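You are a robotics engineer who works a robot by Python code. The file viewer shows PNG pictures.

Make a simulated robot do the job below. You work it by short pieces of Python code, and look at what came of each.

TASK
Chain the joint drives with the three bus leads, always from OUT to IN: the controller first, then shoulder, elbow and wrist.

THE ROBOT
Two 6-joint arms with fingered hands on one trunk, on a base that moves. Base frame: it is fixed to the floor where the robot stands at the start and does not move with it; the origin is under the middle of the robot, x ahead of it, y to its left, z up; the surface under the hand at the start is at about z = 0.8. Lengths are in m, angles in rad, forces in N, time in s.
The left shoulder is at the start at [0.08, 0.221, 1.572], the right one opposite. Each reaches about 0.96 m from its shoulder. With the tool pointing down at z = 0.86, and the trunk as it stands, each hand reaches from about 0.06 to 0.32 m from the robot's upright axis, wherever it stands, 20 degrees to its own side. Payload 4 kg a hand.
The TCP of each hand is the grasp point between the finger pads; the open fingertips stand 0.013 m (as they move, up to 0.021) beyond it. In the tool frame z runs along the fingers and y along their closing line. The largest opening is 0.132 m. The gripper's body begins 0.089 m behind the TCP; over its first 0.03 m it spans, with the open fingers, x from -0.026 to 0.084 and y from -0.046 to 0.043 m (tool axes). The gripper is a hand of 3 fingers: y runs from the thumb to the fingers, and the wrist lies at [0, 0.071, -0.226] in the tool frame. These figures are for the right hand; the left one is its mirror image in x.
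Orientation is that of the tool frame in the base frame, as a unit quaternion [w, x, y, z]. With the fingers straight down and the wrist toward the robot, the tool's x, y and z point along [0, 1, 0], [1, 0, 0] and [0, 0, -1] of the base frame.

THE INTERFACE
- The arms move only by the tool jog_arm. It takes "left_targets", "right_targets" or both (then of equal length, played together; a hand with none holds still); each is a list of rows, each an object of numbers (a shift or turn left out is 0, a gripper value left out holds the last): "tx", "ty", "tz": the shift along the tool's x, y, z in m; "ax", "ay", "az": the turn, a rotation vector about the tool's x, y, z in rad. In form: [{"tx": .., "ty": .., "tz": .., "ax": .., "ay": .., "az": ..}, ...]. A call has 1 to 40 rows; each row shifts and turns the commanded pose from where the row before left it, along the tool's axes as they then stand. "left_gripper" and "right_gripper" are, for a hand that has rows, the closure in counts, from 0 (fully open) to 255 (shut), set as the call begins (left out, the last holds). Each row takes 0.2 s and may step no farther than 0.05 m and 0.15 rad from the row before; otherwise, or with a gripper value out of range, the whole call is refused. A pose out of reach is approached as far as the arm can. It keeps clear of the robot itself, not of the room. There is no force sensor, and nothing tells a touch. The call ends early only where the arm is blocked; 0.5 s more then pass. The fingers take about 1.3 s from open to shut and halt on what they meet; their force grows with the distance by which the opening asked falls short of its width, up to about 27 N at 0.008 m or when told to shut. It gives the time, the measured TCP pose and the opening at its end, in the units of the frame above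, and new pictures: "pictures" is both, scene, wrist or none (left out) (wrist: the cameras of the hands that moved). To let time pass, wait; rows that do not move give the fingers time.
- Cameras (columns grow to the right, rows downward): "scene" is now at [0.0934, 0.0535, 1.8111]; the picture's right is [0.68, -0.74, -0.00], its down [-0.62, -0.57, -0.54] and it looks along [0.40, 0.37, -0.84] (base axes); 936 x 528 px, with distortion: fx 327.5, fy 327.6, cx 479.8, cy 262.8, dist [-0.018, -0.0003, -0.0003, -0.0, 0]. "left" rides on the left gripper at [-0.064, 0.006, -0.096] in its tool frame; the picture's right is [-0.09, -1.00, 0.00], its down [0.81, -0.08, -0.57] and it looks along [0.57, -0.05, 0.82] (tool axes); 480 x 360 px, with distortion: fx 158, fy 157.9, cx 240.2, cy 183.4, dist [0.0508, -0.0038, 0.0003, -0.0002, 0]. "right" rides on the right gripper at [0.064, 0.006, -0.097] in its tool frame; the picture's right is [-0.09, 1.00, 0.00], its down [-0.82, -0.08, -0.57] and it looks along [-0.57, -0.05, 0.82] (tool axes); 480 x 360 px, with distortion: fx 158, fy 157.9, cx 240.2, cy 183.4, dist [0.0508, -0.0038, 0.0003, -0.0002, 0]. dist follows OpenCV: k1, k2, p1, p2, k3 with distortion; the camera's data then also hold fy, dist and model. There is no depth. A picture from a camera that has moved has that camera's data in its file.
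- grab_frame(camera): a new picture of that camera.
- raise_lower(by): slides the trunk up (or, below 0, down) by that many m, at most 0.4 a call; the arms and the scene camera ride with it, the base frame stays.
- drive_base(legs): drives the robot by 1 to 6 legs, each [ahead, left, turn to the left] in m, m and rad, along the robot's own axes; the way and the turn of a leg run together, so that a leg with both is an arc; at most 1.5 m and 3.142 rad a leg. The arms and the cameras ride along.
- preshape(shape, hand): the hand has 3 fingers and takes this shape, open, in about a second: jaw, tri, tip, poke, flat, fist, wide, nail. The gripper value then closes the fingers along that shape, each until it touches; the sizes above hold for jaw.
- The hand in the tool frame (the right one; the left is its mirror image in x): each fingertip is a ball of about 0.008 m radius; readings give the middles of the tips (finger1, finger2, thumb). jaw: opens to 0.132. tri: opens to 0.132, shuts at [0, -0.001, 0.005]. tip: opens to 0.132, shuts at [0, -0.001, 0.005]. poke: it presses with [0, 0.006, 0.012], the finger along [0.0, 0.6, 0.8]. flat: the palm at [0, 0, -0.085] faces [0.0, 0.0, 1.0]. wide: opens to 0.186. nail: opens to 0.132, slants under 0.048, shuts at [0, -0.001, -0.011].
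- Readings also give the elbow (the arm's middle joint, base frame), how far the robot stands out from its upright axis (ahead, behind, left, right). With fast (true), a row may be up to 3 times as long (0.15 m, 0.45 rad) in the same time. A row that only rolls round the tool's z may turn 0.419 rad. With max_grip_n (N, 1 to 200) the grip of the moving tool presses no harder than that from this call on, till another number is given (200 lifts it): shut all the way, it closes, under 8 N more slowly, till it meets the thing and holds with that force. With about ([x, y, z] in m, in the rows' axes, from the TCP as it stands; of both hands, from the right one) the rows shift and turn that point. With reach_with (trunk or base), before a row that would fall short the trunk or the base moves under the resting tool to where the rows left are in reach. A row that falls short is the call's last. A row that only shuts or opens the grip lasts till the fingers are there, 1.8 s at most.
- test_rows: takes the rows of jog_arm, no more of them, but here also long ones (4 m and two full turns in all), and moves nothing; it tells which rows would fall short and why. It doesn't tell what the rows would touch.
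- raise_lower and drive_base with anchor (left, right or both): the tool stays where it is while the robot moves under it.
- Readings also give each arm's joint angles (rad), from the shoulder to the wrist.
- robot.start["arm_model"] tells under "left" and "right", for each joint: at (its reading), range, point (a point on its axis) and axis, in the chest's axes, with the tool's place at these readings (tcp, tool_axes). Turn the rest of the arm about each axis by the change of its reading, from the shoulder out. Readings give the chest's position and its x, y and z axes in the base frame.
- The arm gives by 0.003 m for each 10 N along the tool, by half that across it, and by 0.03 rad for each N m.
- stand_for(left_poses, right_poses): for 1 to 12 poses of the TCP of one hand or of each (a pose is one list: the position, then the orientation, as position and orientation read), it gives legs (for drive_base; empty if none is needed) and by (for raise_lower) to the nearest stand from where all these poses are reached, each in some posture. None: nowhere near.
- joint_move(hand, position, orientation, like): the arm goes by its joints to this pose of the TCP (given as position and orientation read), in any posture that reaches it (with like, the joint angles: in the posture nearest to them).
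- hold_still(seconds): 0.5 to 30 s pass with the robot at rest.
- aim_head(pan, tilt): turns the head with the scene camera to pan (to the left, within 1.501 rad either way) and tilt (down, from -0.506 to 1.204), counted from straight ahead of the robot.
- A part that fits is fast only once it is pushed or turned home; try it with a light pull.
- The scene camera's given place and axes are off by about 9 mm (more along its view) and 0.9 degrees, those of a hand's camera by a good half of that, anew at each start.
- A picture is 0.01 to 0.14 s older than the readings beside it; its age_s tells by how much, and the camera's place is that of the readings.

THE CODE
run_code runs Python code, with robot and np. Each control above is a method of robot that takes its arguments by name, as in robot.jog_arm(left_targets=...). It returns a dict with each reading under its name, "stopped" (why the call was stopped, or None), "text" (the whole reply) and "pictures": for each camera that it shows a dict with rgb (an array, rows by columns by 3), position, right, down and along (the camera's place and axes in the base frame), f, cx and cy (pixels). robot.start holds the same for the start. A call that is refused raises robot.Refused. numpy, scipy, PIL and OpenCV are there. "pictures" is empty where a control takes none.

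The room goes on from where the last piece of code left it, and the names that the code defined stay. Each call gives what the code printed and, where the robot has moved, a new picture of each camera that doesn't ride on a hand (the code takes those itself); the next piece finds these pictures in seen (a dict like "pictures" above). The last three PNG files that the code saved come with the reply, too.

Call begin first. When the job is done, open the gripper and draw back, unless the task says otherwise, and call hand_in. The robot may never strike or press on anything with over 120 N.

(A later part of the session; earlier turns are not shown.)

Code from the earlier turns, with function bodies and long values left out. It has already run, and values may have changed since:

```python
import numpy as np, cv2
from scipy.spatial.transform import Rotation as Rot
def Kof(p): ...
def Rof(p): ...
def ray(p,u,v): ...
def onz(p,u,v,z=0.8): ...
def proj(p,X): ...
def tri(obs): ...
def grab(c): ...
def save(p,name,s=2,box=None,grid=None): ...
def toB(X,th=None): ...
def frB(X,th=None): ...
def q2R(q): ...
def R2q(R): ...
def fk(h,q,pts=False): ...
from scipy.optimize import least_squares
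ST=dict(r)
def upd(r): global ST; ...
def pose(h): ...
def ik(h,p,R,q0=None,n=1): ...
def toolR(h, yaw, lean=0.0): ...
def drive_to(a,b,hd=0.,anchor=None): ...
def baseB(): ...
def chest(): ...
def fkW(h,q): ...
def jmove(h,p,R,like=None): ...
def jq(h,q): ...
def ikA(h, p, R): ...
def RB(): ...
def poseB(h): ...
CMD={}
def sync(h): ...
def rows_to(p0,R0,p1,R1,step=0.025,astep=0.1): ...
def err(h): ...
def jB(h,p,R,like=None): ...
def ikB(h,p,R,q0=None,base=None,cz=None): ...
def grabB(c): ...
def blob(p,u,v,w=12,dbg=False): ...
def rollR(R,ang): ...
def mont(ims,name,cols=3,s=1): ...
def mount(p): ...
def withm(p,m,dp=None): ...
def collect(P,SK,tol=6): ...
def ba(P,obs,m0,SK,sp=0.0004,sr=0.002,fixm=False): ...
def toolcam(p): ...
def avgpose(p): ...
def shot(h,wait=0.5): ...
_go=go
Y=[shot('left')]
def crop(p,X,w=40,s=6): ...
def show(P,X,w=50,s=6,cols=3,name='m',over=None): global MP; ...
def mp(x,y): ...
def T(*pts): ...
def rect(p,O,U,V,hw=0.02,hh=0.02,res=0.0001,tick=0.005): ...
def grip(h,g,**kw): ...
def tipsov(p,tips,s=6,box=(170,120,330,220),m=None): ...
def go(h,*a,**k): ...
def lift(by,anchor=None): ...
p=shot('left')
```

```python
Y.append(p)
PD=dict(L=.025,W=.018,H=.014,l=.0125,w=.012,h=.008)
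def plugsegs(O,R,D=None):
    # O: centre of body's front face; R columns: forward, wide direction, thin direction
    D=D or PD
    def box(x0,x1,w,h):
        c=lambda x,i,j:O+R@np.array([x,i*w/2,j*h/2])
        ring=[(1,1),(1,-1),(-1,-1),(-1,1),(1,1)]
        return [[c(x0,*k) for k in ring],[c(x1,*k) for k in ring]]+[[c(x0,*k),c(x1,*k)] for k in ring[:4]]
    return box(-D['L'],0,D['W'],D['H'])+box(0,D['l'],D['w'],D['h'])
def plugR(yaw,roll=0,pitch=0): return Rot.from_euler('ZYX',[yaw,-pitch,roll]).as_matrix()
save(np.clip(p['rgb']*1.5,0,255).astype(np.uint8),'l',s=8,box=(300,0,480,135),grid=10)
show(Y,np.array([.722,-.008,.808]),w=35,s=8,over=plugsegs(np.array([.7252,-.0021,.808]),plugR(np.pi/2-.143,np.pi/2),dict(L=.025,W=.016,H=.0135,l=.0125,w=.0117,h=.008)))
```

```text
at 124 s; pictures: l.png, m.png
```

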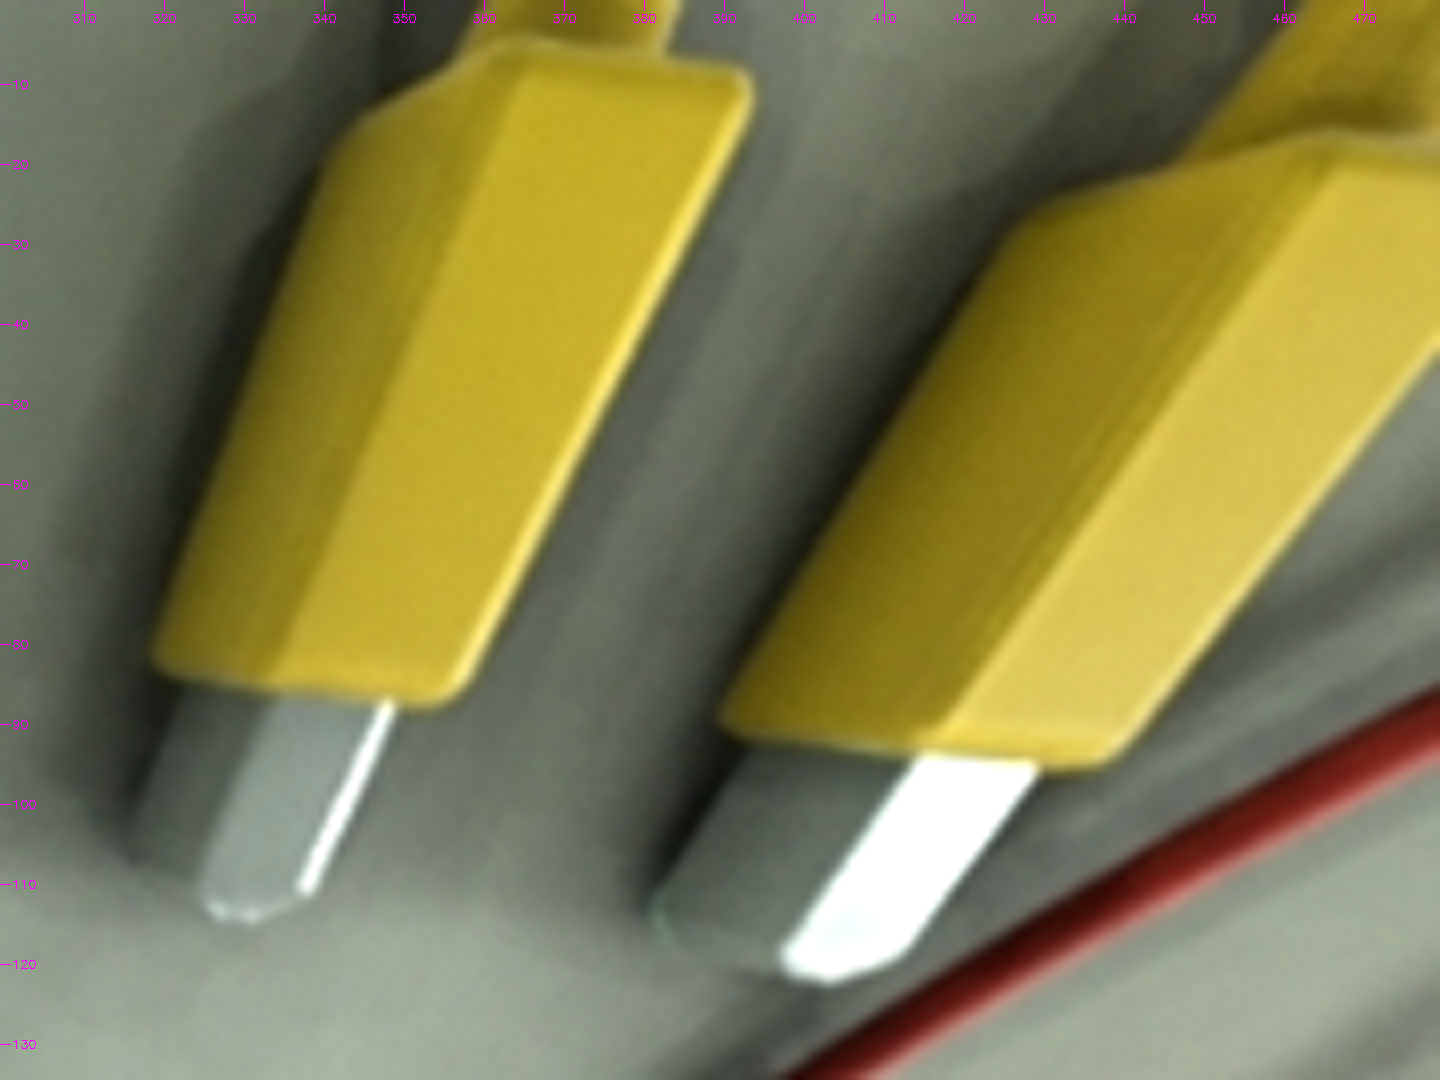

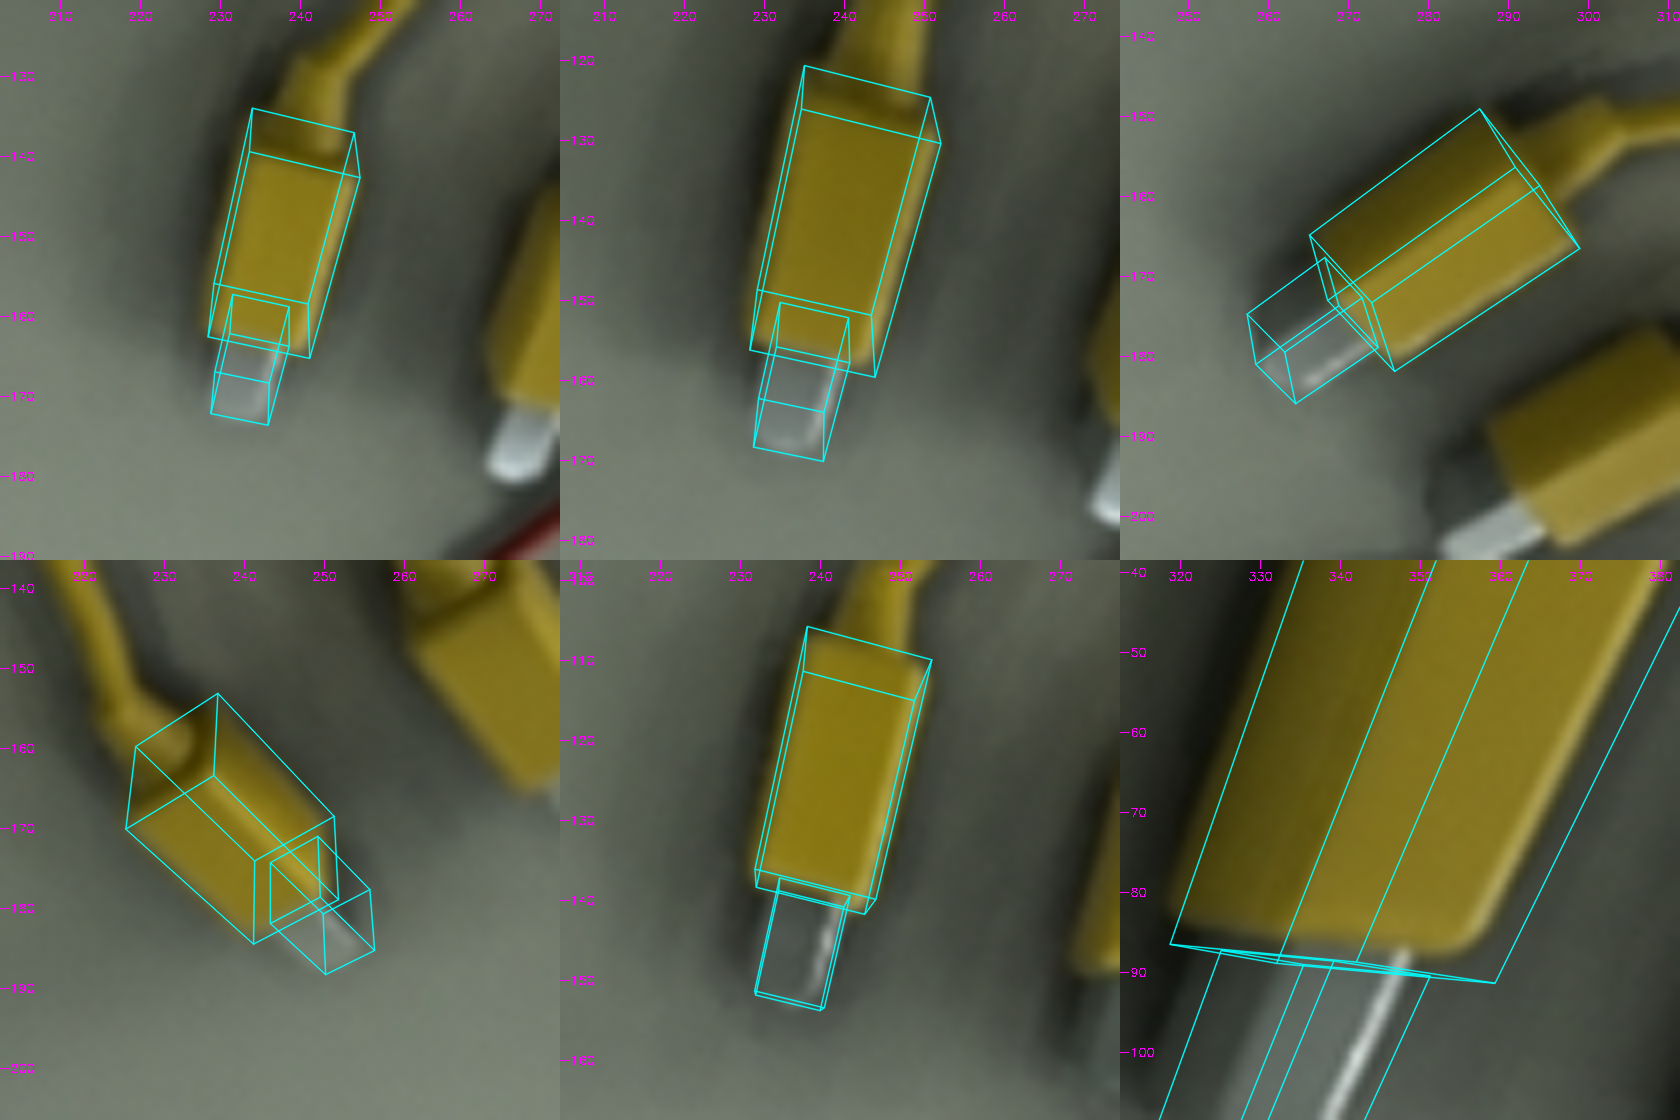

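```python
PD=dict(L=.025,W=.016,H=.0135,l=.0125,w=.0117,h=.008);ZT=0.8005
go('left',d=[0,0,0.01]);grip('left',0)
yaw=np.pi/2-.143;Rg=toolR('left',yaw,0);ax=Rg[:,0];sd=Rg[:,1]
Pc=np.array([.7252,-.0024,0])-ax*.0125;piv=Pc+sd*.00675+[0,0,ZT]
th=np.array([0,-.075,.004])
def ballat(h,X,R,tip): return np.array(X)-R@tip
p0=ballat('left',piv-sd*.025+[0,0,.0105],Rg,th);print(p0,ikB('left',p0,Rg))
go('left',p0+[0,0,.025],Rg)
p=shot('left');save(tipsov(p,[th],s=4,box=(240,80,480,260)),'l',s=1)
print(toB(ST['left_elbow']))
```

```text
left at [0.7743 0.0494 0.8499] err mm [-0.7 -0.6 -0.1] deg [-0.16  0.04  0.22] w 0.0431 q [-0.3   0.4   0.    0.89  0.11 -1.98  0.17]
left grip 0 w 0.1311 [[-0.0123, 0.0746, 0.0046], [0.0124, 0.0736, 0.005], [-0.0001, -0.0764, 0.0047]]
[ 0.7796 -0.0229  0.815 ] (array([-0.4277,  0.7203,  0.    ,  0.2114,  0.18  , -1.5977,  0.2219]), np.float64(0.00677527570677305))
left at [ 0.7801 -0.0209  0.839 ] err mm [ 0.6  2.  -1. ] deg [-0.1  -0.06  0.4 ] w 0.1316 q [-0.43  0.57  0.    0.57  0.19 -1.82  0.27]
[0.578  0.0889 1.2432]
at 129 s; pictures: scene, l.png
```

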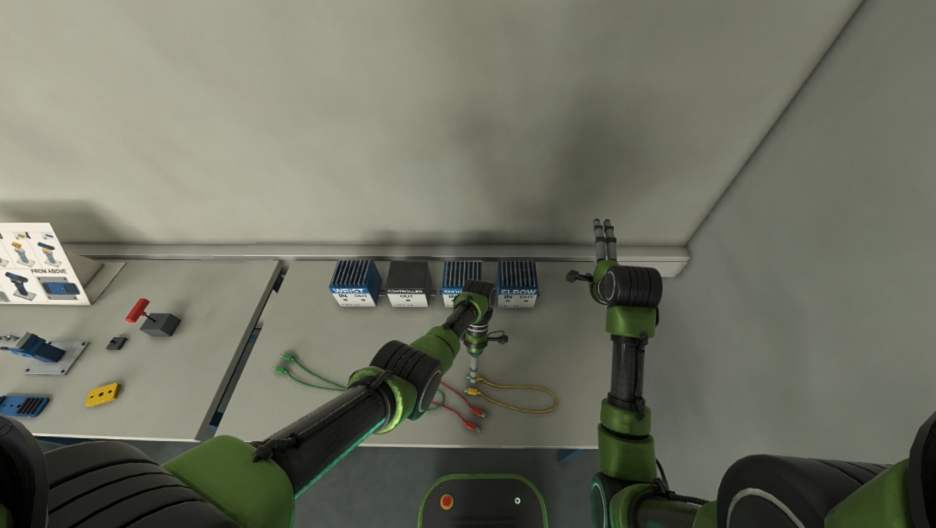

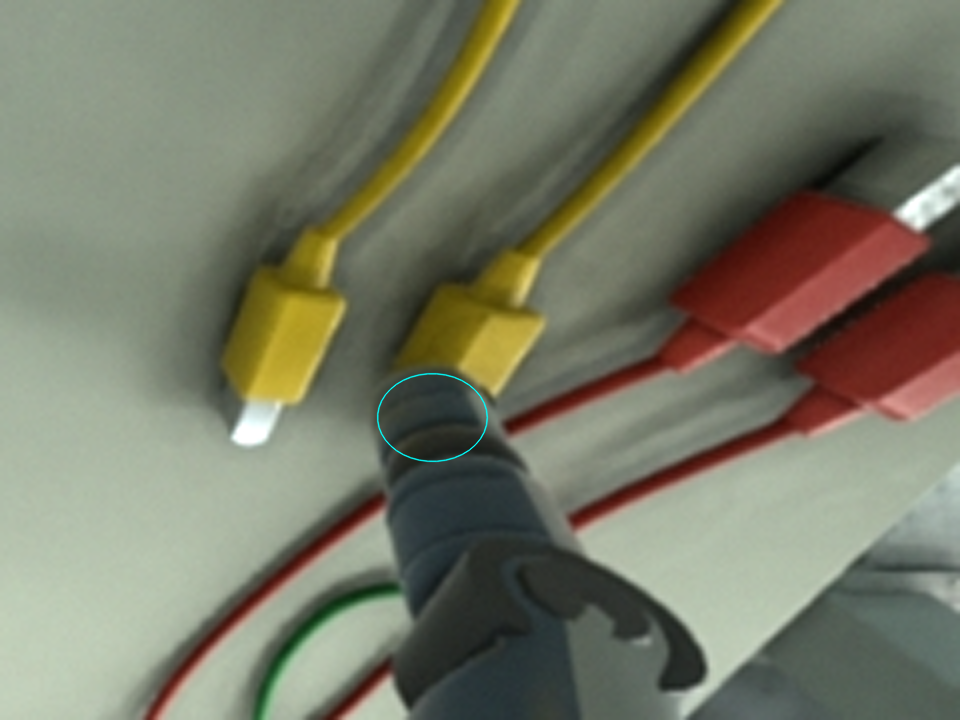

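```python
lift(-0.035,'left')
p0[2]=0.8165
go('left',p0+[0,0,.012],Rg);go('left',p0,step=0.006)
P=[shot('left')]
for dx,dz in[(.0035,0),(.005,.0035),(.005,.0035),(.005,.003)]:
    go('left',d=sd*dx+[0,0,dz],step=0.003,quiet=True);P.append(shot('left'))
go('left',d=[0,0,0.015]);P.append(shot('left'))
show(P,Pc+[0,0,.81],w=45,s=6)
```

```text
chest z 1.5021 left [ 0.7802 -0.0213  0.8392] right [ 0.8971 -0.3072  1.1419]
left at [ 0.7792 -0.0224  0.8293] err mm [-0.4  0.5  0.8] deg [ 0.04  0.16 -0.01] w 0.1316 q [-0.43  0.51  0.    0.76  0.2  -1.94  0.29]
left at [ 0.7801 -0.0247  0.8174] err mm [ 0.5 -1.9  0.9] deg [-0.12  0.2  -0.01] w 0.1316 q [-0.43  0.54  0.    0.68  0.19 -1.89  0.28]
left at [ 0.7972 -0.0254  0.8434] err mm [-0.7  0.1  1.9] deg [-0.16  0.04 -0.01] w 0.1316 q [-0.42  0.56  0.    0.71  0.19 -1.95  0.28]
at 140 s; pictures: scene, m.png
```

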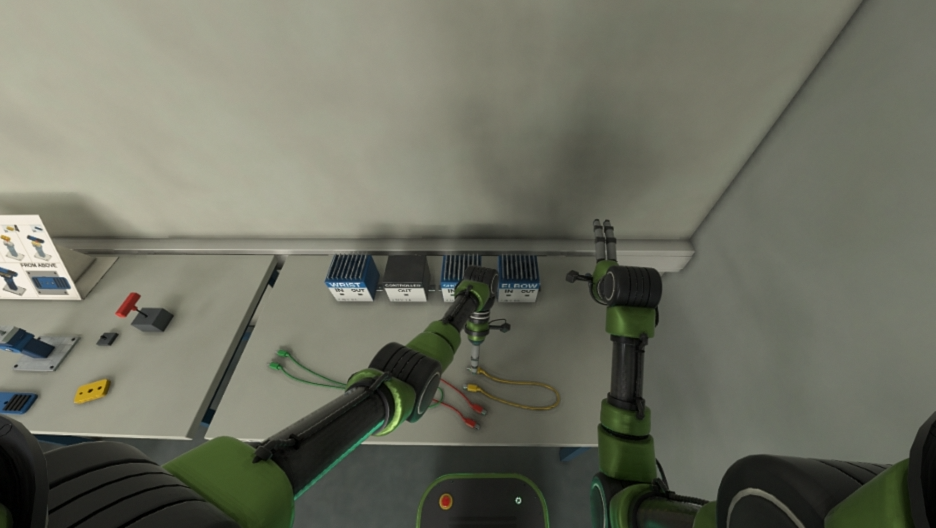

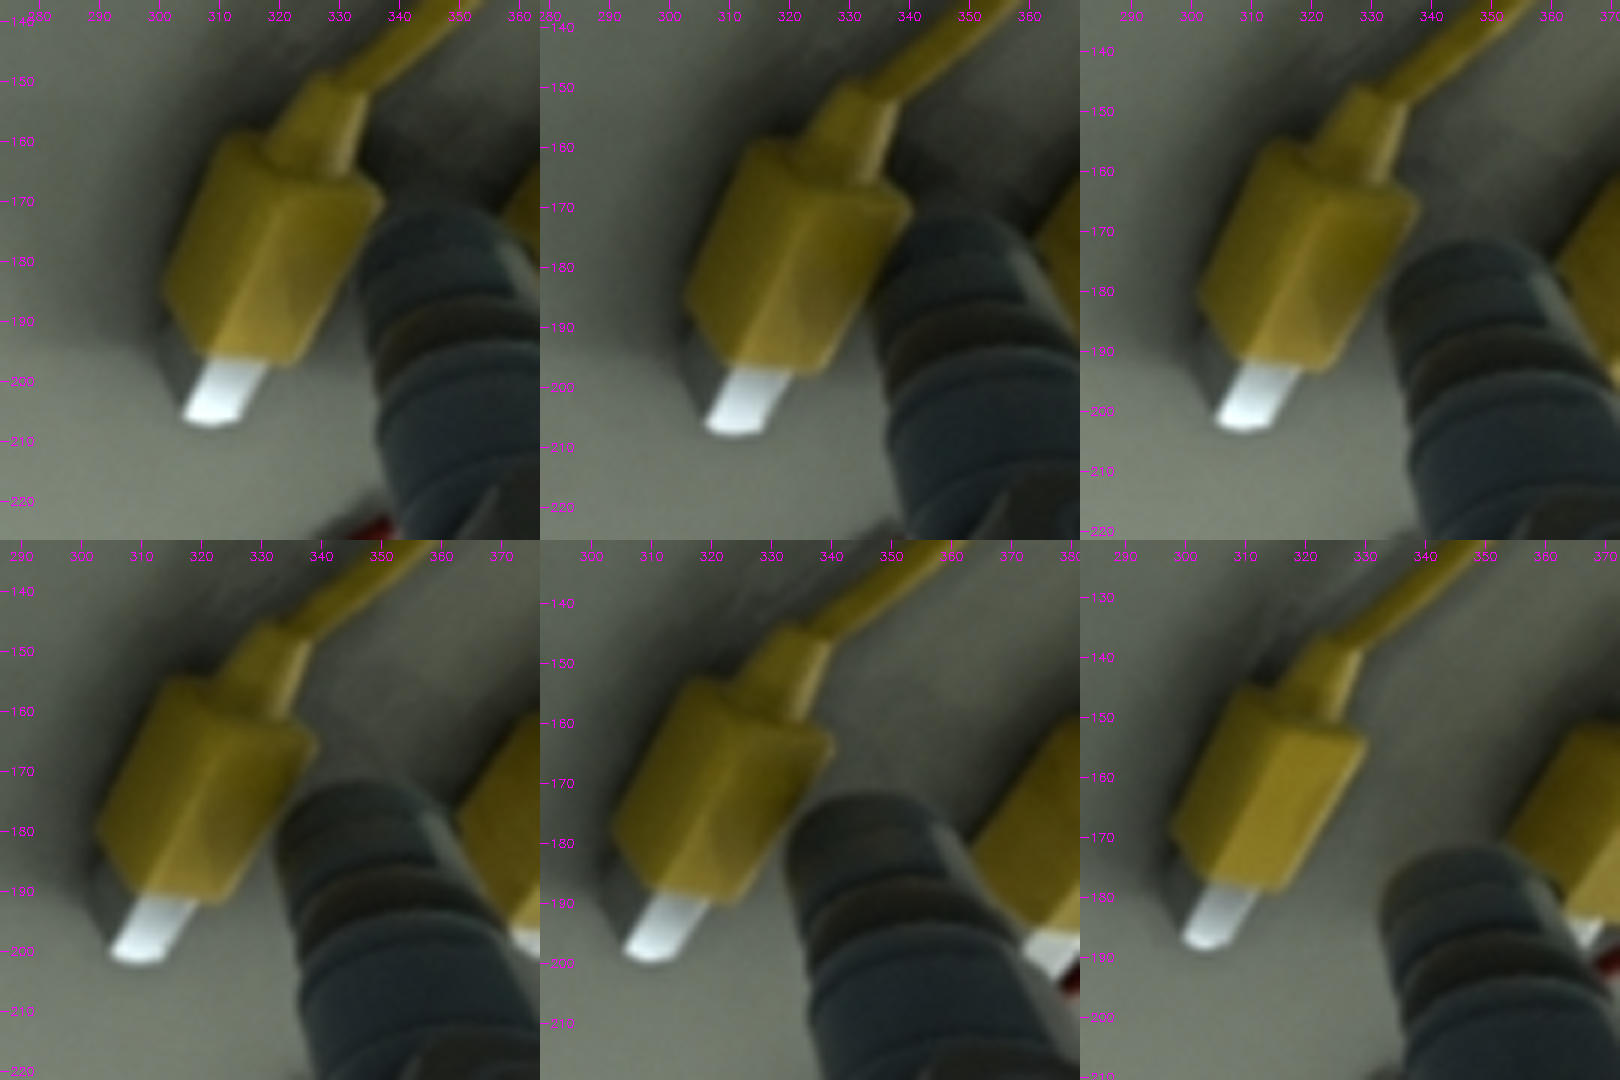

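```python
from scipy.spatial import ConvexHull
PD.update(bl=.010,r0=.005,r1=.0033,rr=.001)
def cmask(p,col):
    im=p['rgb'].astype(float)+3;r,g,b=im[...,0],im[...,1],im[...,2]
    if col=='y': s=(np.minimum(r,g)-b)/np.maximum(r,g);lo,hi=(.22,.68) if p['name']=='left' else (.30,.72)
    if col=='r': s=(r-np.maximum(g,b))/r;lo,hi=(0.0,.55) if p['name']=='left' else (.15,.62)
    if col=='g': s=(g-r)/g;lo,hi=(.12,.6) if p['name']=='left' else (0.0,.5)
    return np.clip((s-lo)/(hi-lo),0,1)
def hullsd(P2,pts):
    eq=ConvexHull(P2).equations;return -(pts@eq[:,:2].T+eq[:,2]).max(1)
def parts(O,R,D):
    c=.0005;b=[]
    for x,sx in((0,-1),(-D['L'],1)):
        for i in(1,-1):
            for j in(1,-1):
                y,z=i*D['W']/2,j*D['H']/2
                b+=[[x+sx*c,y-i*c,z],[x+sx*c,y,z-j*c],[x,y-i*c,z-j*c]]
    th=np.linspace(0,2*np.pi,16,endpoint=False)
    bo=[[-D['L'],D['r0']*np.cos(t),D['r0']*np.sin(t)] for t in th]+[[-D['L']-D['bl'],D['r1']*np.cos(t),D['r1']*np.sin(t)] for t in th]
    return O+np.array(b)@R.T,O+np.array(bo)@R.T
def fitprep(p,O,R,col,band=5,occ=None):
    b,bo=[proj(p,x) for x in parts(O,R,PD)];al=np.vstack([b,bo]);H,W=p['rgb'].shape[:2]
    x0,y0=np.maximum(al.min(0)-band-1,0).astype(int);x1,y1=np.minimum(al.max(0)+band+2,[W,H]).astype(int)
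    yy,xx=np.mgrid[y0:y1,x0:x1];pts=np.c_[xx.ravel(),yy.ravel()].astype(float)
    sdv=np.maximum(hullsd(b,pts),hullsd(bo,pts));keep=np.abs(sdv)<band
    e=proj(p,O+R@np.array([-PD['L']-PD['bl']-.003,0,0]))[0];rad=p['f']*.0065/np.linalg.norm(O-p['position'])
    keep&=np.linalg.norm(pts-e,axis=1)>rad
    for hull in (occ or []):
        keep&=hullsd(proj(p,hull),pts)<-1.0
    pts=pts[keep];return pts,cmask(p,col)[pts[:,1].astype(int),pts[:,0].astype(int)]
def silres(p,pre,O,R,D,sig):
    pts,mk=pre;b,bo=[proj(p,x) for x in parts(O,R,D)]
    sdv=np.maximum(hullsd(b,pts),hullsd(bo,pts));return 1/(1+np.exp(-np.clip(sdv/sig,-30,30)))-mk
def fit_table(P,col,x,y,yaw,roll,dims=False,freez=False,occ=None,quiet=False):
    z=ZT+(PD['W'] if abs(np.sin(roll))>.5 else PD['H'])/2
    v=np.r_[x,y,yaw,z,0,0,[PD[k] for k in('L','W','H','bl','r0','r1')]]
    idx=[0,1,2]+([3,4,5] if freez else [])+([6,7,8,10,11] if dims else [])
    def un(v): return np.array([v[0],v[1],v[3]]),plugR(v[2],roll+v[4],v[5]),dict(PD,**dict(zip(('L','W','H','bl','r0','r1'),v[6:])))
    sc=np.array([.001,.001,.05,.001,.05,.05]+[.001]*6)
    for band,sig in((10,2.),(6,1.),(3.5,.5)):
        O,R,D=un(v);pre=[fitprep(p,O,R,col,band,occ(p) if occ else None) for p in P]
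        def f(d):
            w=v.copy();w[idx]+=d*sc[idx];O,R,D=un(w);return np.concatenate([silres(p,q,O,R,D,sig) for p,q in zip(P,pre)])
        s=least_squares(f,np.zeros(len(idx)),diff_step=None,loss='soft_l1',f_scale=.3,max_nfev=30);v[idx]+=s.x*sc[idx]
    O,R,D=un(v);c=np.sqrt(np.mean(s.fun**2))
    if not quiet: print('O',O,'yaw %.3f roll %.3f pitch %.3f'%(v[2],roll+v[4],v[5]),'rms %.3f'%c,{k:round(D[k]*1000,1) for k in D} if dims else '')
    return O,R,v[2],c
fit_table(Y[:5],'y',.7252,-.0024,np.pi/2-.143,np.pi/2,dims=True,freez=True)
for y_ in Y: fit_table([y_],'y',.7252,-.0024,np.pi/2-.143,np.pi/2)
for p in P:
    for roll in(0,np.pi/2): O,R,yw,c=fit_table([p],'y',.728,-.0024,np.pi/2-.143,roll)
```

```text
O [ 0.726  -0.0031  0.8075] yaw 1.405 roll 1.576 pitch -0.014 rms 0.134 {'L': np.float64(24.4), 'W': np.float64(13.8), 'H': np.float64(13.7), 'l': 12.5, 'w': 11.7, 'h': 8.0, 'bl': np.float64(10.0), 'r0': np.float64(5.2), 'r1': np.float64(3.0), 'rr': 1.0}
O [ 0.726  -0.0033  0.8085] yaw 1.414 roll 1.571 pitch 0.000 rms 0.138 
O [ 0.7261 -0.0037  0.8085] yaw 1.405 roll 1.571 pitch 0.000 rms 0.153 
O [ 0.7262 -0.0034  0.8085] yaw 1.408 roll 1.571 pitch 0.000 rms 0.147 
O [ 0.7255 -0.0038  0.8085] yaw 1.391 roll 1.571 pitch 0.000 rms 0.154 
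O [ 0.7263 -0.0031  0.8085] yaw 1.385 roll 1.571 pitch 0.000 rms 0.152 
O [ 0.7275 -0.004   0.8085] yaw 1.391 roll 1.571 pitch 0.000 rms 0.169 
O [ 0.7265 -0.0047  0.8073] yaw 1.402 roll 0.000 pitch 0.000 rms 0.239 
O [ 0.7277 -0.0061  0.8085] yaw 1.381 roll 1.571 pitch 0.000 rms 0.225 
O [ 0.7275 -0.0033  0.8073] yaw 1.410 roll 0.000 pitch 0.000 rms 0.217 
O [ 0.7289 -0.0046  0.8085] yaw 1.376 roll 1.571 pitch 0.000 rms 0.213 
O [ 0.7325 -0.0043  0.8073] yaw 1.363 roll 0.000 pitch 0.000 rms 0.230 
O [ 0.7334 -0.0055  0.8085] yaw 1.350 roll 1.571 pitch 0.000 rms 0.211 
O [ 0.7351 -0.0053  0.8073] yaw 1.347 roll 0.000 pitch 0.000 rms 0.229 
O [ 0.7362 -0.0063  0.8085] yaw 1.330 roll 1.571 pitch 0.000 rms 0.214 
O [ 0.7391 -0.0056  0.8073] yaw 1.313 roll 0.000 pitch 0.000 rms 0.203 
O [ 0.74   -0.0066  0.8085] yaw 1.306 roll 1.571 pitch 0.000 rms 0.186 
O [ 0.7395 -0.0058  0.8073] yaw 1.315 roll 0.000 pitch 0.000 rms 0.191 
O [ 0.7405 -0.0069  0.8085] yaw 1.299 roll 1.571 pitch 0.000 rms 0.166
at 140 s; pictures: none, as the robot has not moved
```

```python
PD.update(L=.0245,W=.014,H=.014,r0=.0052,r1=.003)
O,R,yw,c=fit_table([P[-1]],'y',.7405,-.0069,1.3,np.pi/2)
ax=R[:,0];sd=np.array([ax[1],-ax[0],0]);Rg=toolR('left',yw,0)
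Pc=O-ax*.012;Pc[2]=0;piv=Pc+sd*.007+[0,0,ZT]
th=np.array([0,-.0755,.0045])
p0=ballat('left',piv-sd*.003+[0,0,.022],Rg,th);print(p0)
go('left',p0+[0,0,.008],Rg);P=[shot('left')]
go('left',p0+[0,0,-.0008],step=.004);P.append(shot('left'))
for dx,dz in[(.005,0),(.005,0),(.005,-.001),(.004,-.002)]:
    go('left',d=sd*dx+[0,0,dz],step=0.0025);P.append(shot('left'))
go('left',d=[0,0,0.012]);P.append(shot('left'))
go('left',d=-sd*.02);P.append(shot('left'))
show(P,Pc+[0,0,.81]+sd*.005,w=40,s=6,cols=4)
```

```text
O [ 0.7398 -0.0063  0.8075] yaw 1.314 roll 1.571 pitch 0.000 rms 0.122 
[ 0.8136 -0.0381  0.827 ]
left at [ 0.8135 -0.0392  0.8363] err mm [-0.1 -1.1  1.3] deg [ 0.05  0.15 -0.18] w 0.1316 q [-0.45  0.75  0.    0.35  0.12 -1.79  0.17]
left at [ 0.8127 -0.0389  0.8321] err mm [-1.  -0.8  5.9] deg [ 0.    0.   -0.18] w 0.1316 q [-0.45  0.81  0.    0.22  0.12 -1.71  0.16]
left at [ 0.8126 -0.039   0.8319] err mm [-5.8  0.4  5.7] deg [ 0.    0.   -0.18] w 0.1316 q [-0.44  0.81  0.    0.22  0.12 -1.71  0.16]
!! short/blocked; resync ['left hand out of reach, approached as far as the arm can: row 2 (row 2: the arm is stretched; short by 0.004 m and 0.0 rad)', "left joints allow a turn about the tool's z of: [3.142, -2.793]", 'trunk travel left (down, up): [-0.753, 0.087]']
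left at [ 0.8155 -0.0375  0.8342] err mm [-1.9  2.7  2.3] deg [ 0.05  0.15 -0.  ] w 0.1316 q [-0.44  0.8   0.    0.25  0.12 -1.74  0.16]
left at [ 0.8167 -0.0387  0.8351] err mm [-5.6  2.8  4.2] deg [ 0.05  0.15 -0.  ] w 0.1316 q [-0.44  0.83  0.    0.2   0.12 -1.71  0.15]
left at [ 0.8166 -0.0383  0.8355] err mm [-9.6  4.2  6.6] deg [ 0.1  -0.2  -0.16] w 0.1316 q [-0.44  0.86  0.    0.12  0.11 -1.66  0.15]
!! short/blocked; resync ["left joints allow a turn about the tool's z of: [0.0, -0.175]", 'trunk travel left (down, up): [-0.753, 0.087]']
left at [ 0.8166 -0.0389  0.8452] err mm [ 0.  -0.5 -2.3] deg [-0.1  -0.05 -0.  ] w 0.1316 q [-0.44  0.7   0.    0.48  0.12 -1.86  0.18]
left at [ 0.7976 -0.0335  0.8454] err mm [ 0.3 -0.3 -2.1] deg [-0.05 -0.15 -0.  ] w 0.1316 q [-0.45  0.58  0.    0.71  0.13 -1.96  0.2 ]
at 151 s; pictures: scene, m.png
```

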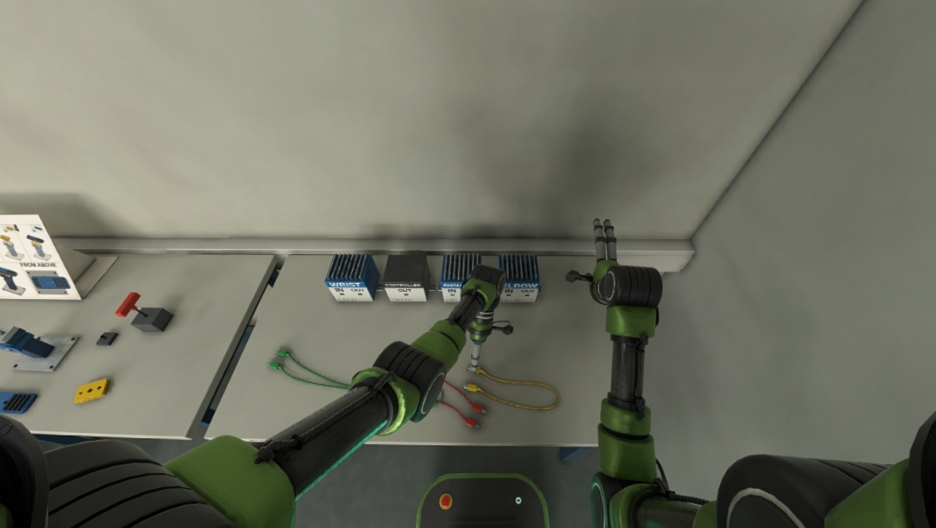

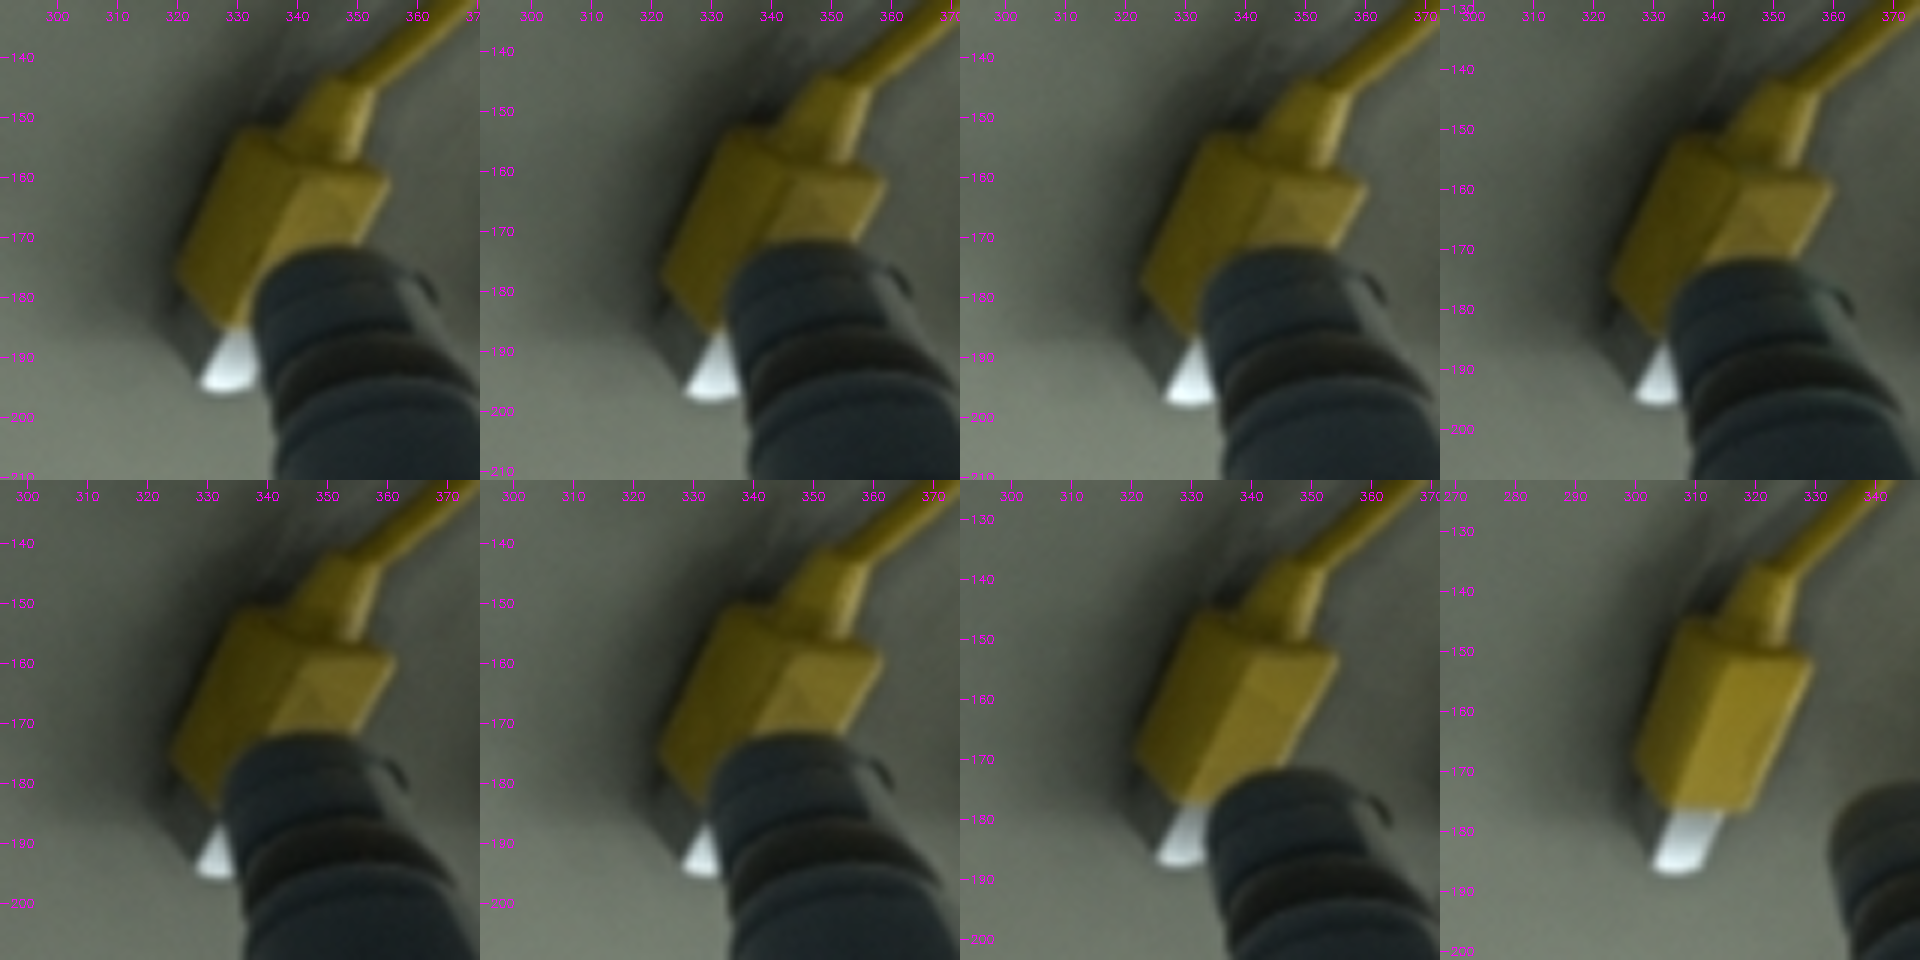

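```python
def feas(h,p,R,**k):
    q,e=ikB(h,p,R,**k)
    return (e<1e-3 and q[3]>0.32 and abs(q[5])<1.995 and abs(q[6])<2.95),q
_go2=go
def go(h,p=None,R=None,d=None,check=True,**k):
    if h not in CMD: sync(h)
    p0,R0=CMD[h];p1=(np.array(p,float) if p is not None else p0)+(0 if d is None else np.array(d,float));R1=R0 if R is None else R
    if check:
        q=ST[h+'_joint angles'];rv=Rot.from_matrix(R0.T@R1).as_rotvec()
        n=int(np.ceil(max(np.linalg.norm(rv)/.35,np.linalg.norm(p1-p0)/.08,1)))
        for i in range(1,n+1):
            ok,q=feas(h,p0+(p1-p0)*i/n,R0@Rot.from_rotvec(rv*i/n).as_matrix(),q0=q)
            if not ok: raise RuntimeError(f'infeasible at {i}/{n} {q}')
    return _go2(h,p1,R1,**k)
def base_to(a,b,hd=0.,anchor=None):
    r=drive_to(a,b,hd,anchor)
    for h in('left','right'): sync(h)
    return r
lift(0.035,'left') if False else None
base_to(0.345,-0.04,0,anchor='left')
lift(0.04,'left')
print(poseB('left')[0],ST['left_joint angles'])
P=[shot('left')]
O,R,yw,c=fit_table([P[-1]],'y',.7405,-.0069,1.3,np.pi/2)
print(feas('left',p0+sd*.02-[0,0,.005],Rg),feas('left',p0+[0,0,.02],Rg))
```

```text
base [ 0.3017 -0.0367  0.0017]
chest z 1.5404 left [ 0.7971 -0.0348  0.8454] right [ 0.9125 -0.3094  1.1813]
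[ 0.7971 -0.0348  0.8454] [-0.461, 0.618, 0.0, 0.503, 0.126, -1.799, 0.182]
O [ 0.7394 -0.0067  0.8075] yaw 1.317 roll 1.571 pitch 0.000 rms 0.138 
(np.False_, array([-0.4394,  0.7553,  0.    ,  0.2114,  0.1166, -1.5954,  0.1439])) (np.False_, array([-0.4452,  0.7705,  0.    ,  0.2114,  0.1209, -1.6581,  0.1532]))
at 155 s; pictures: scene
```

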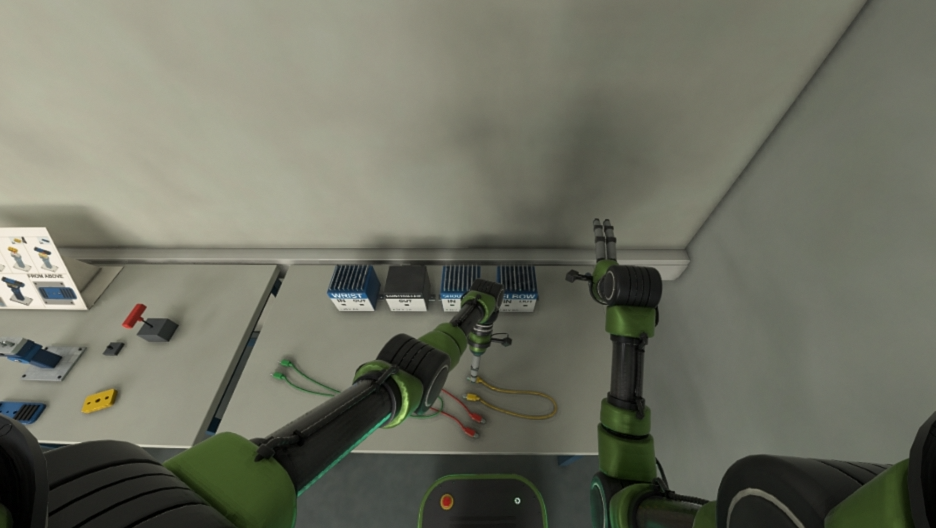

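```python
def notes(r): return [l for l in r['text'].split('\n') if not any(l.startswith(k) for k in('t:','left_','right_','trunk travel','robot x','stands out','chest ','head pan'))]
r=base_to(0.35,-0.04,0,anchor='left');print(notes(r))
print(poseB('left')[0],ST['left_joint angles'])
print(feas('left',p0+sd*.02-[0,0,.005],Rg),feas('left',p0+[0,0,.02],Rg))
```

```text
base [ 0.3467 -0.0388  0.0057]
[]
[ 0.7964 -0.0331  0.8453] [-0.497, 0.386, 0.0, 0.897, 0.155, -1.957, 0.239]
(np.False_, array([-0.4716,  0.7229,  0.    ,  0.2114,  0.1377, -1.6108,  0.1687])) (np.True_, array([-0.4795,  0.486 ,  0.    ,  0.7274,  0.1507, -1.8977,  0.2172]))
at 157 s; pictures: scene
```

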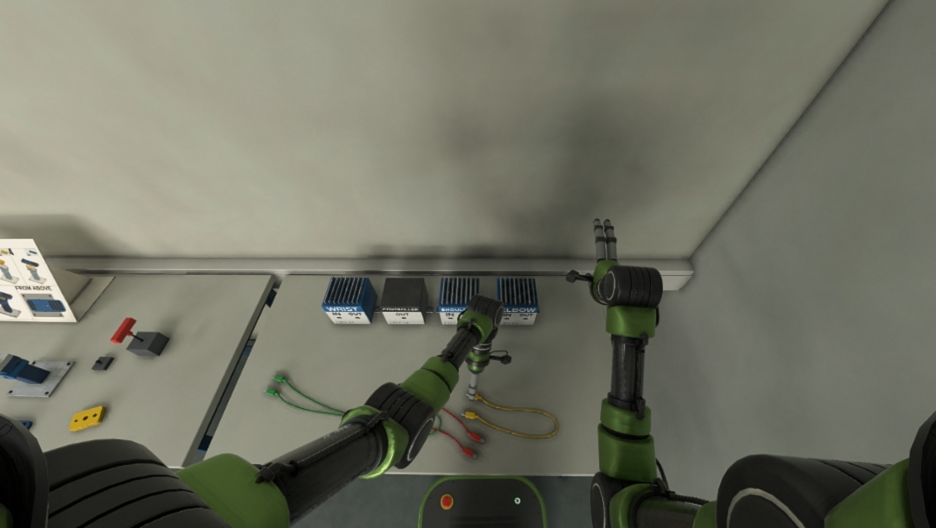

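```python
def margin(h,poses,**k):
    m=9;q=ST[h+'_joint angles']
    for p,R in poses:
        q,e=ikB(h,p,R,q0=k.get('seed',q) if m==9 else q,**{a:b for a,b in k.items() if a!='seed'})
        m=min(m,(q[3]-0.3)*.4,2.0-abs(q[5]),3-abs(q[6]),2.5-q[3]) if e<1e-3 else min(m,-e*10-.1)
    return m
def bestz(h,poses,zs=np.arange(1.40,1.586,.015),**k):
    ms=[margin(h,poses,cz=z,**k) for z in zs];i=int(np.argmax(ms));return zs[i],ms[i]
z,m=bestz('left',[(p0+sd*.02-[0,0,.005],Rg),(p0+[0,0,.012],Rg)],zs=np.arange(1.48,1.55,.01));print(z,m)
go('left',p0+[0,0,.012],Rg)
lift(z-ST['chest position'][2],'left')
P=[shot('left')]
O,R,yw,c=fit_table([P[-1]],'y',.7405,-.0069,1.3,np.pi/2)
go('left',p0+[0,0,.006],Rg)
go('left',p0+[0,0,-.0008],step=.004);P.append(shot('left'))
for dx,dz in[(.005,0),(.005,0),(.005,-.001),(.004,-.002)]:
    go('left',d=sd*dx+[0,0,dz],step=0.0025);P.append(shot('left'))
go('left',d=[0,0,0.012]);P.append(shot('left'))
go('left',d=-sd*.012);P.append(shot('left'))
show(P,Pc+[0,0,.81]+sd*.005,w=40,s=6,cols=4)
```

```text
1.52 0.04623219443729121
left at [ 0.8141 -0.0394  0.8392] err mm [ 0.5 -1.4  0.2] deg [ 0.21 -0.15  0.15] w 0.1316 q [-0.49  0.48  0.    0.72  0.15 -1.88  0.23]
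chest z 1.5222 left [ 0.8146 -0.0392  0.8396] right [ 0.9603 -0.3153  1.1611]
O [ 0.7399 -0.0079  0.8075] yaw 1.274 roll 1.571 pitch 0.000 rms 0.288 
left at [ 0.8132 -0.0369  0.8329] err mm [-0.4  1.1 -0.1] deg [ 0.1   0.56 -0.34] w 0.1316 q [-0.49  0.46  0.    0.79  0.15 -1.94  0.22]
left at [ 0.8126 -0.0392  0.8264] err mm [-1.1 -1.1  0.2] deg [ 0.2   0.62 -0.34] w 0.1316 q [-0.48  0.47  0.    0.75  0.15 -1.92  0.22]
left at [ 0.8179 -0.0377  0.8274] err mm [-0.5  1.6  1.2] deg [ 0.2   0.87 -0.34] w 0.1314 q [-0.48  0.5   0.    0.71  0.15 -1.9   0.22]
left at [ 0.8225 -0.0397  0.8263] err mm [-0.8  0.9  0.1] deg [ 0.3   0.93 -0.34] w 0.1316 q [-0.48  0.52  0.    0.67  0.15 -1.89  0.21]
left at [ 0.8279 -0.0415  0.823 ] err mm [-0.2  0.4 -2.2] deg [ 0.15  0.46 -0.42] w 0.1317 q [-0.48  0.55  0.    0.62  0.14 -1.86  0.21]
left at [ 0.8323 -0.0428  0.8214] err mm [ 0.3  0.  -1.8] deg [ 0.15  0.46 -0.42] w 0.1317 q [-0.48  0.58  0.    0.56  0.14 -1.83  0.2 ]
left at [ 0.8323 -0.0438  0.8337] err mm [ 0.3 -0.9 -1.5] deg [ 0.05  0.41 -0.42] w 0.1317 q [-0.48  0.54  0.    0.67  0.14 -1.89  0.21]
left at [ 0.8205 -0.0402  0.8344] err mm [ 0.1 -0.3 -0.8] deg [ 0.1   0.31 -0.42] w 0.1317 q [-0.48  0.48  0.    0.77  0.15 -1.94  0.22]
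at 170 s; pictures: scene, m.png
```

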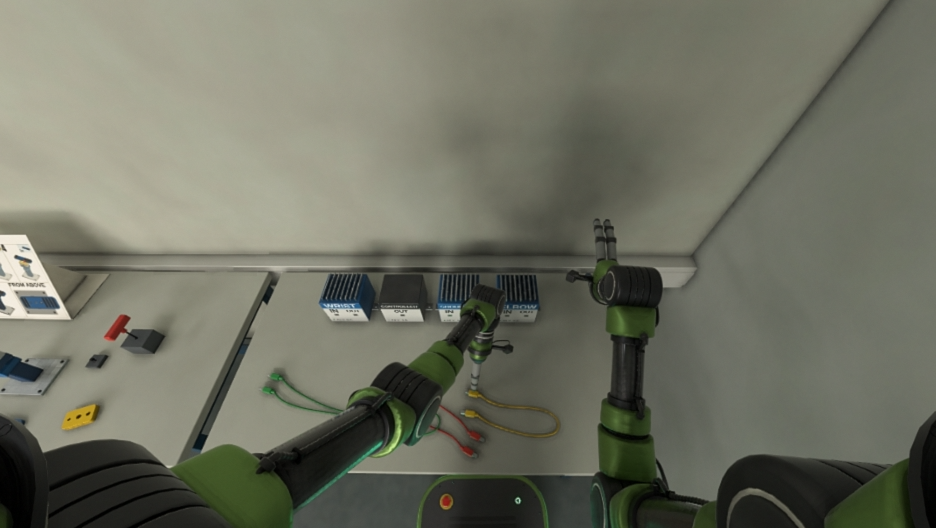

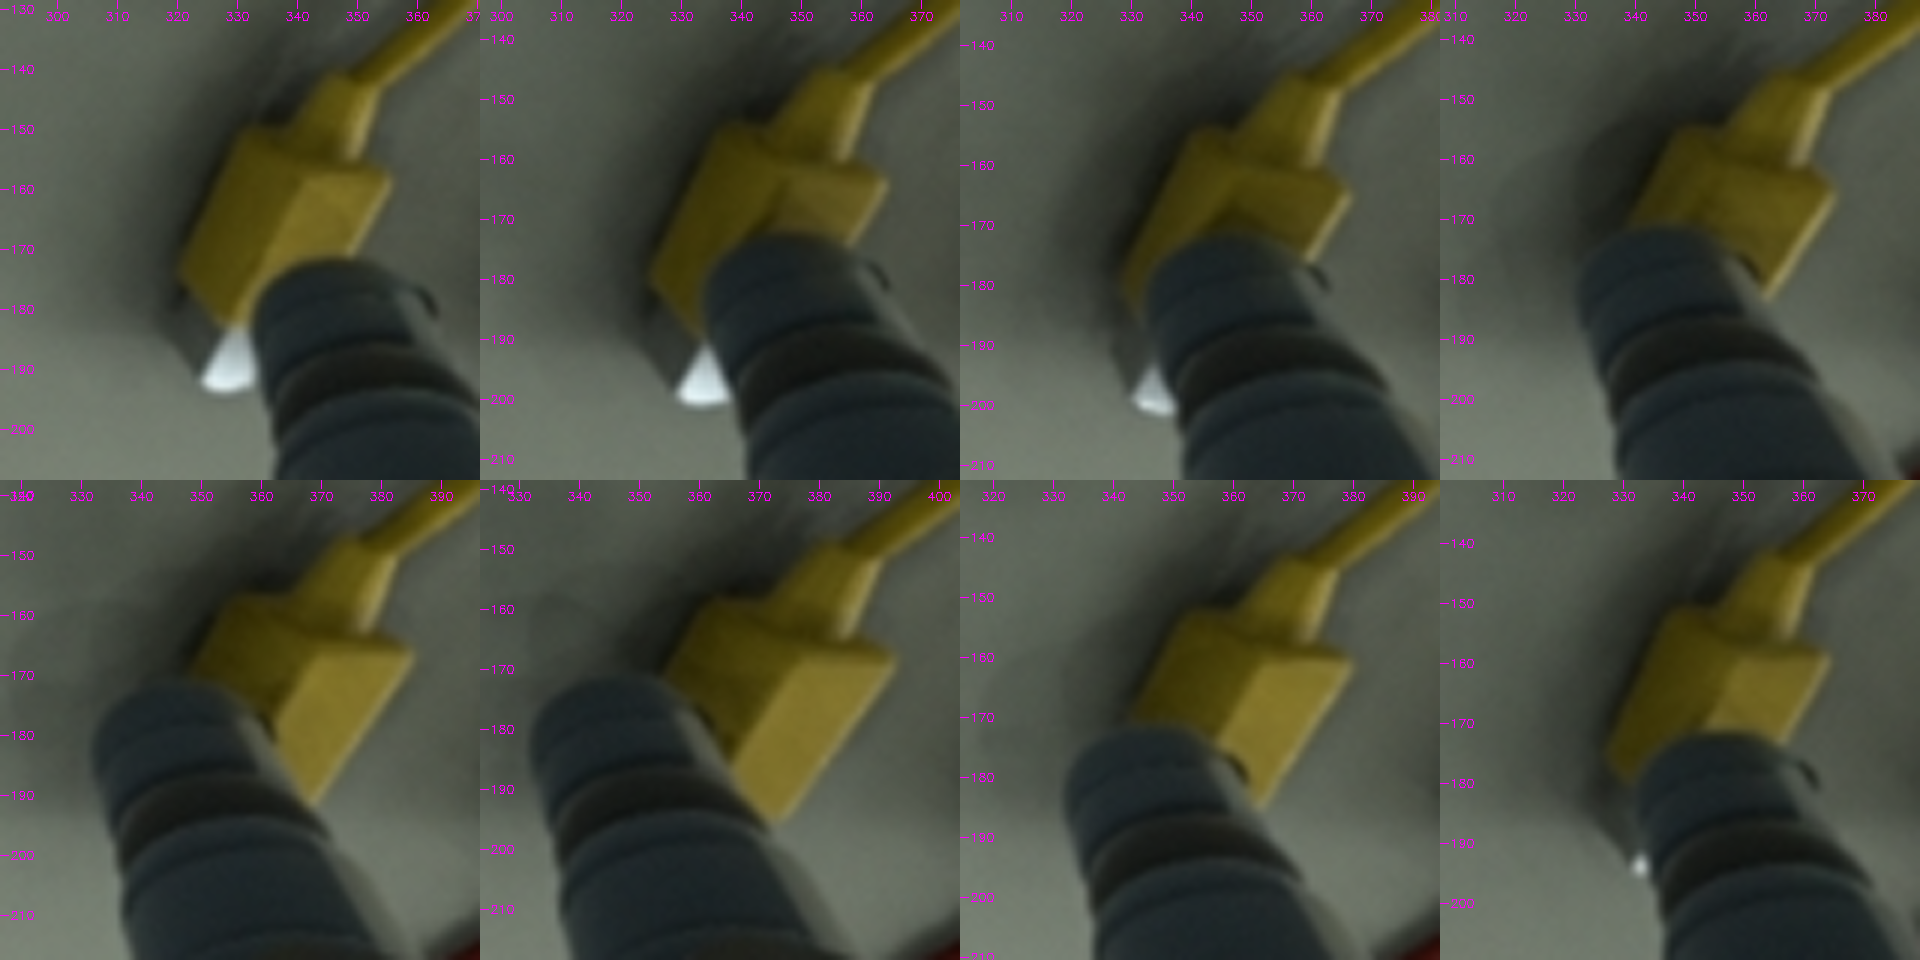

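```python
go('left',d=-sd*.03+[0,0,-.001])
P=[shot('left')]
O,R,yw,c=fit_table([P[-1]],'y',.7405,-.0069,1.3,np.pi/2)
ax=R[:,0];sd=np.array([ax[1],-ax[0],0]);Rg=toolR('left',yw,0)
Pc=O-ax*.012;Pc[2]=0;dr=-sd;piv=Pc+dr*.007+[0,0,ZT]
p0=ballat('left',piv-dr*.0035+[0,0,.022],Rg,th);print(p0)
go('left',p0+[0,0,.006],Rg)
go('left',p0+[0,0,-.002],step=.004);P.append(shot('left'))
for dx,dz in[(.005,0),(.005,0),(.005,-.001),(.004,-.002)]:
    go('left',d=dr*dx+[0,0,dz],step=0.0025);P.append(shot('left'))
go('left',d=[0,0,0.009]);P.append(shot('left'))
go('left',d=-sd*.02-[0,0,.002]);P.append(shot('left'))
show(P,Pc+[0,0,.81]+dr*.007,w=40,s=6,cols=4)
```

```text
left at [ 0.7915 -0.032   0.8332] err mm [ 0.2  0.2 -1. ] deg [ 0.15  0.46 -0.42] w 0.1317 q [-0.5   0.36  0.    0.95  0.16 -2.    0.25]
O [ 0.7412 -0.0078  0.8075] yaw 1.341 roll 1.571 pitch 0.000 rms 0.160 
[ 0.8086 -0.0359  0.827 ]
left at [ 0.8083 -0.0359  0.8324] err mm [-0.2 -0.1 -0.6] deg [ 0.3   0.16 -0.16] w 0.1317 q [-0.48  0.42  0.    0.86  0.17 -1.96  0.26]
left at [ 0.8083 -0.0358  0.8262] err mm [-0.3  0.1  1.2] deg [ 0.45  0.63 -0.16] w 0.1317 q [-0.48  0.45  0.    0.79  0.17 -1.93  0.25]
left at [ 0.8021 -0.0334  0.8272] err mm [-1.6  1.4  2.2] deg [ 0.49  0.78 -0.16] w 0.1312 q [-0.48  0.43  0.    0.83  0.17 -1.94  0.26]
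left at [ 0.7976 -0.0331  0.8264] err mm [-1.2  0.4  1.4] deg [ 0.49  0.78 -0.24] w 0.1313 q [-0.49  0.41  0.    0.86  0.18 -1.96  0.26]
left at [ 0.795  -0.0321  0.8256] err mm [1.  0.3 1.6] deg [ 0.49  0.78 -0.16] w 0.1317 q [-0.49  0.39  0.    0.88  0.18 -1.96  0.26]
left at [ 0.7905 -0.0317  0.8229] err mm [ 0.4 -0.2  0.9] deg [ 0.39  0.73 -0.16] w 0.1318 q [-0.49  0.38  0.    0.89  0.18 -1.96  0.27]
left at [ 0.7901 -0.0311  0.8309] err mm [ 0.1  0.4 -0.1] deg [ 0.15  0.21 -0.16] w 0.1307 q [-0.49  0.36  0.    0.95  0.18 -1.99  0.27]
Traceback (most recent call last):
  File "code33", line 13, in <module>
    go('left',d=-sd*.02-[0,0,.002]);P.append(shot('left'))
    ~~^^^^^^^^^^^^^^^^^^^^^^^^^^^^^
  File "code30", line 14, in go
    if not ok: raise RuntimeError(f'infeasible at {i}/{n} {q}')
               ^^^^^^^^^^^^^^^^^^^^^^^^^^^^^^^^^^^^^^^^^^^^^^^^
RuntimeError: infeasible at 1/1 [-0.4962  0.3043  0.      1.0202  0.1869 -1.9996  0.281 ]
at 181 s; pictures: scene
```

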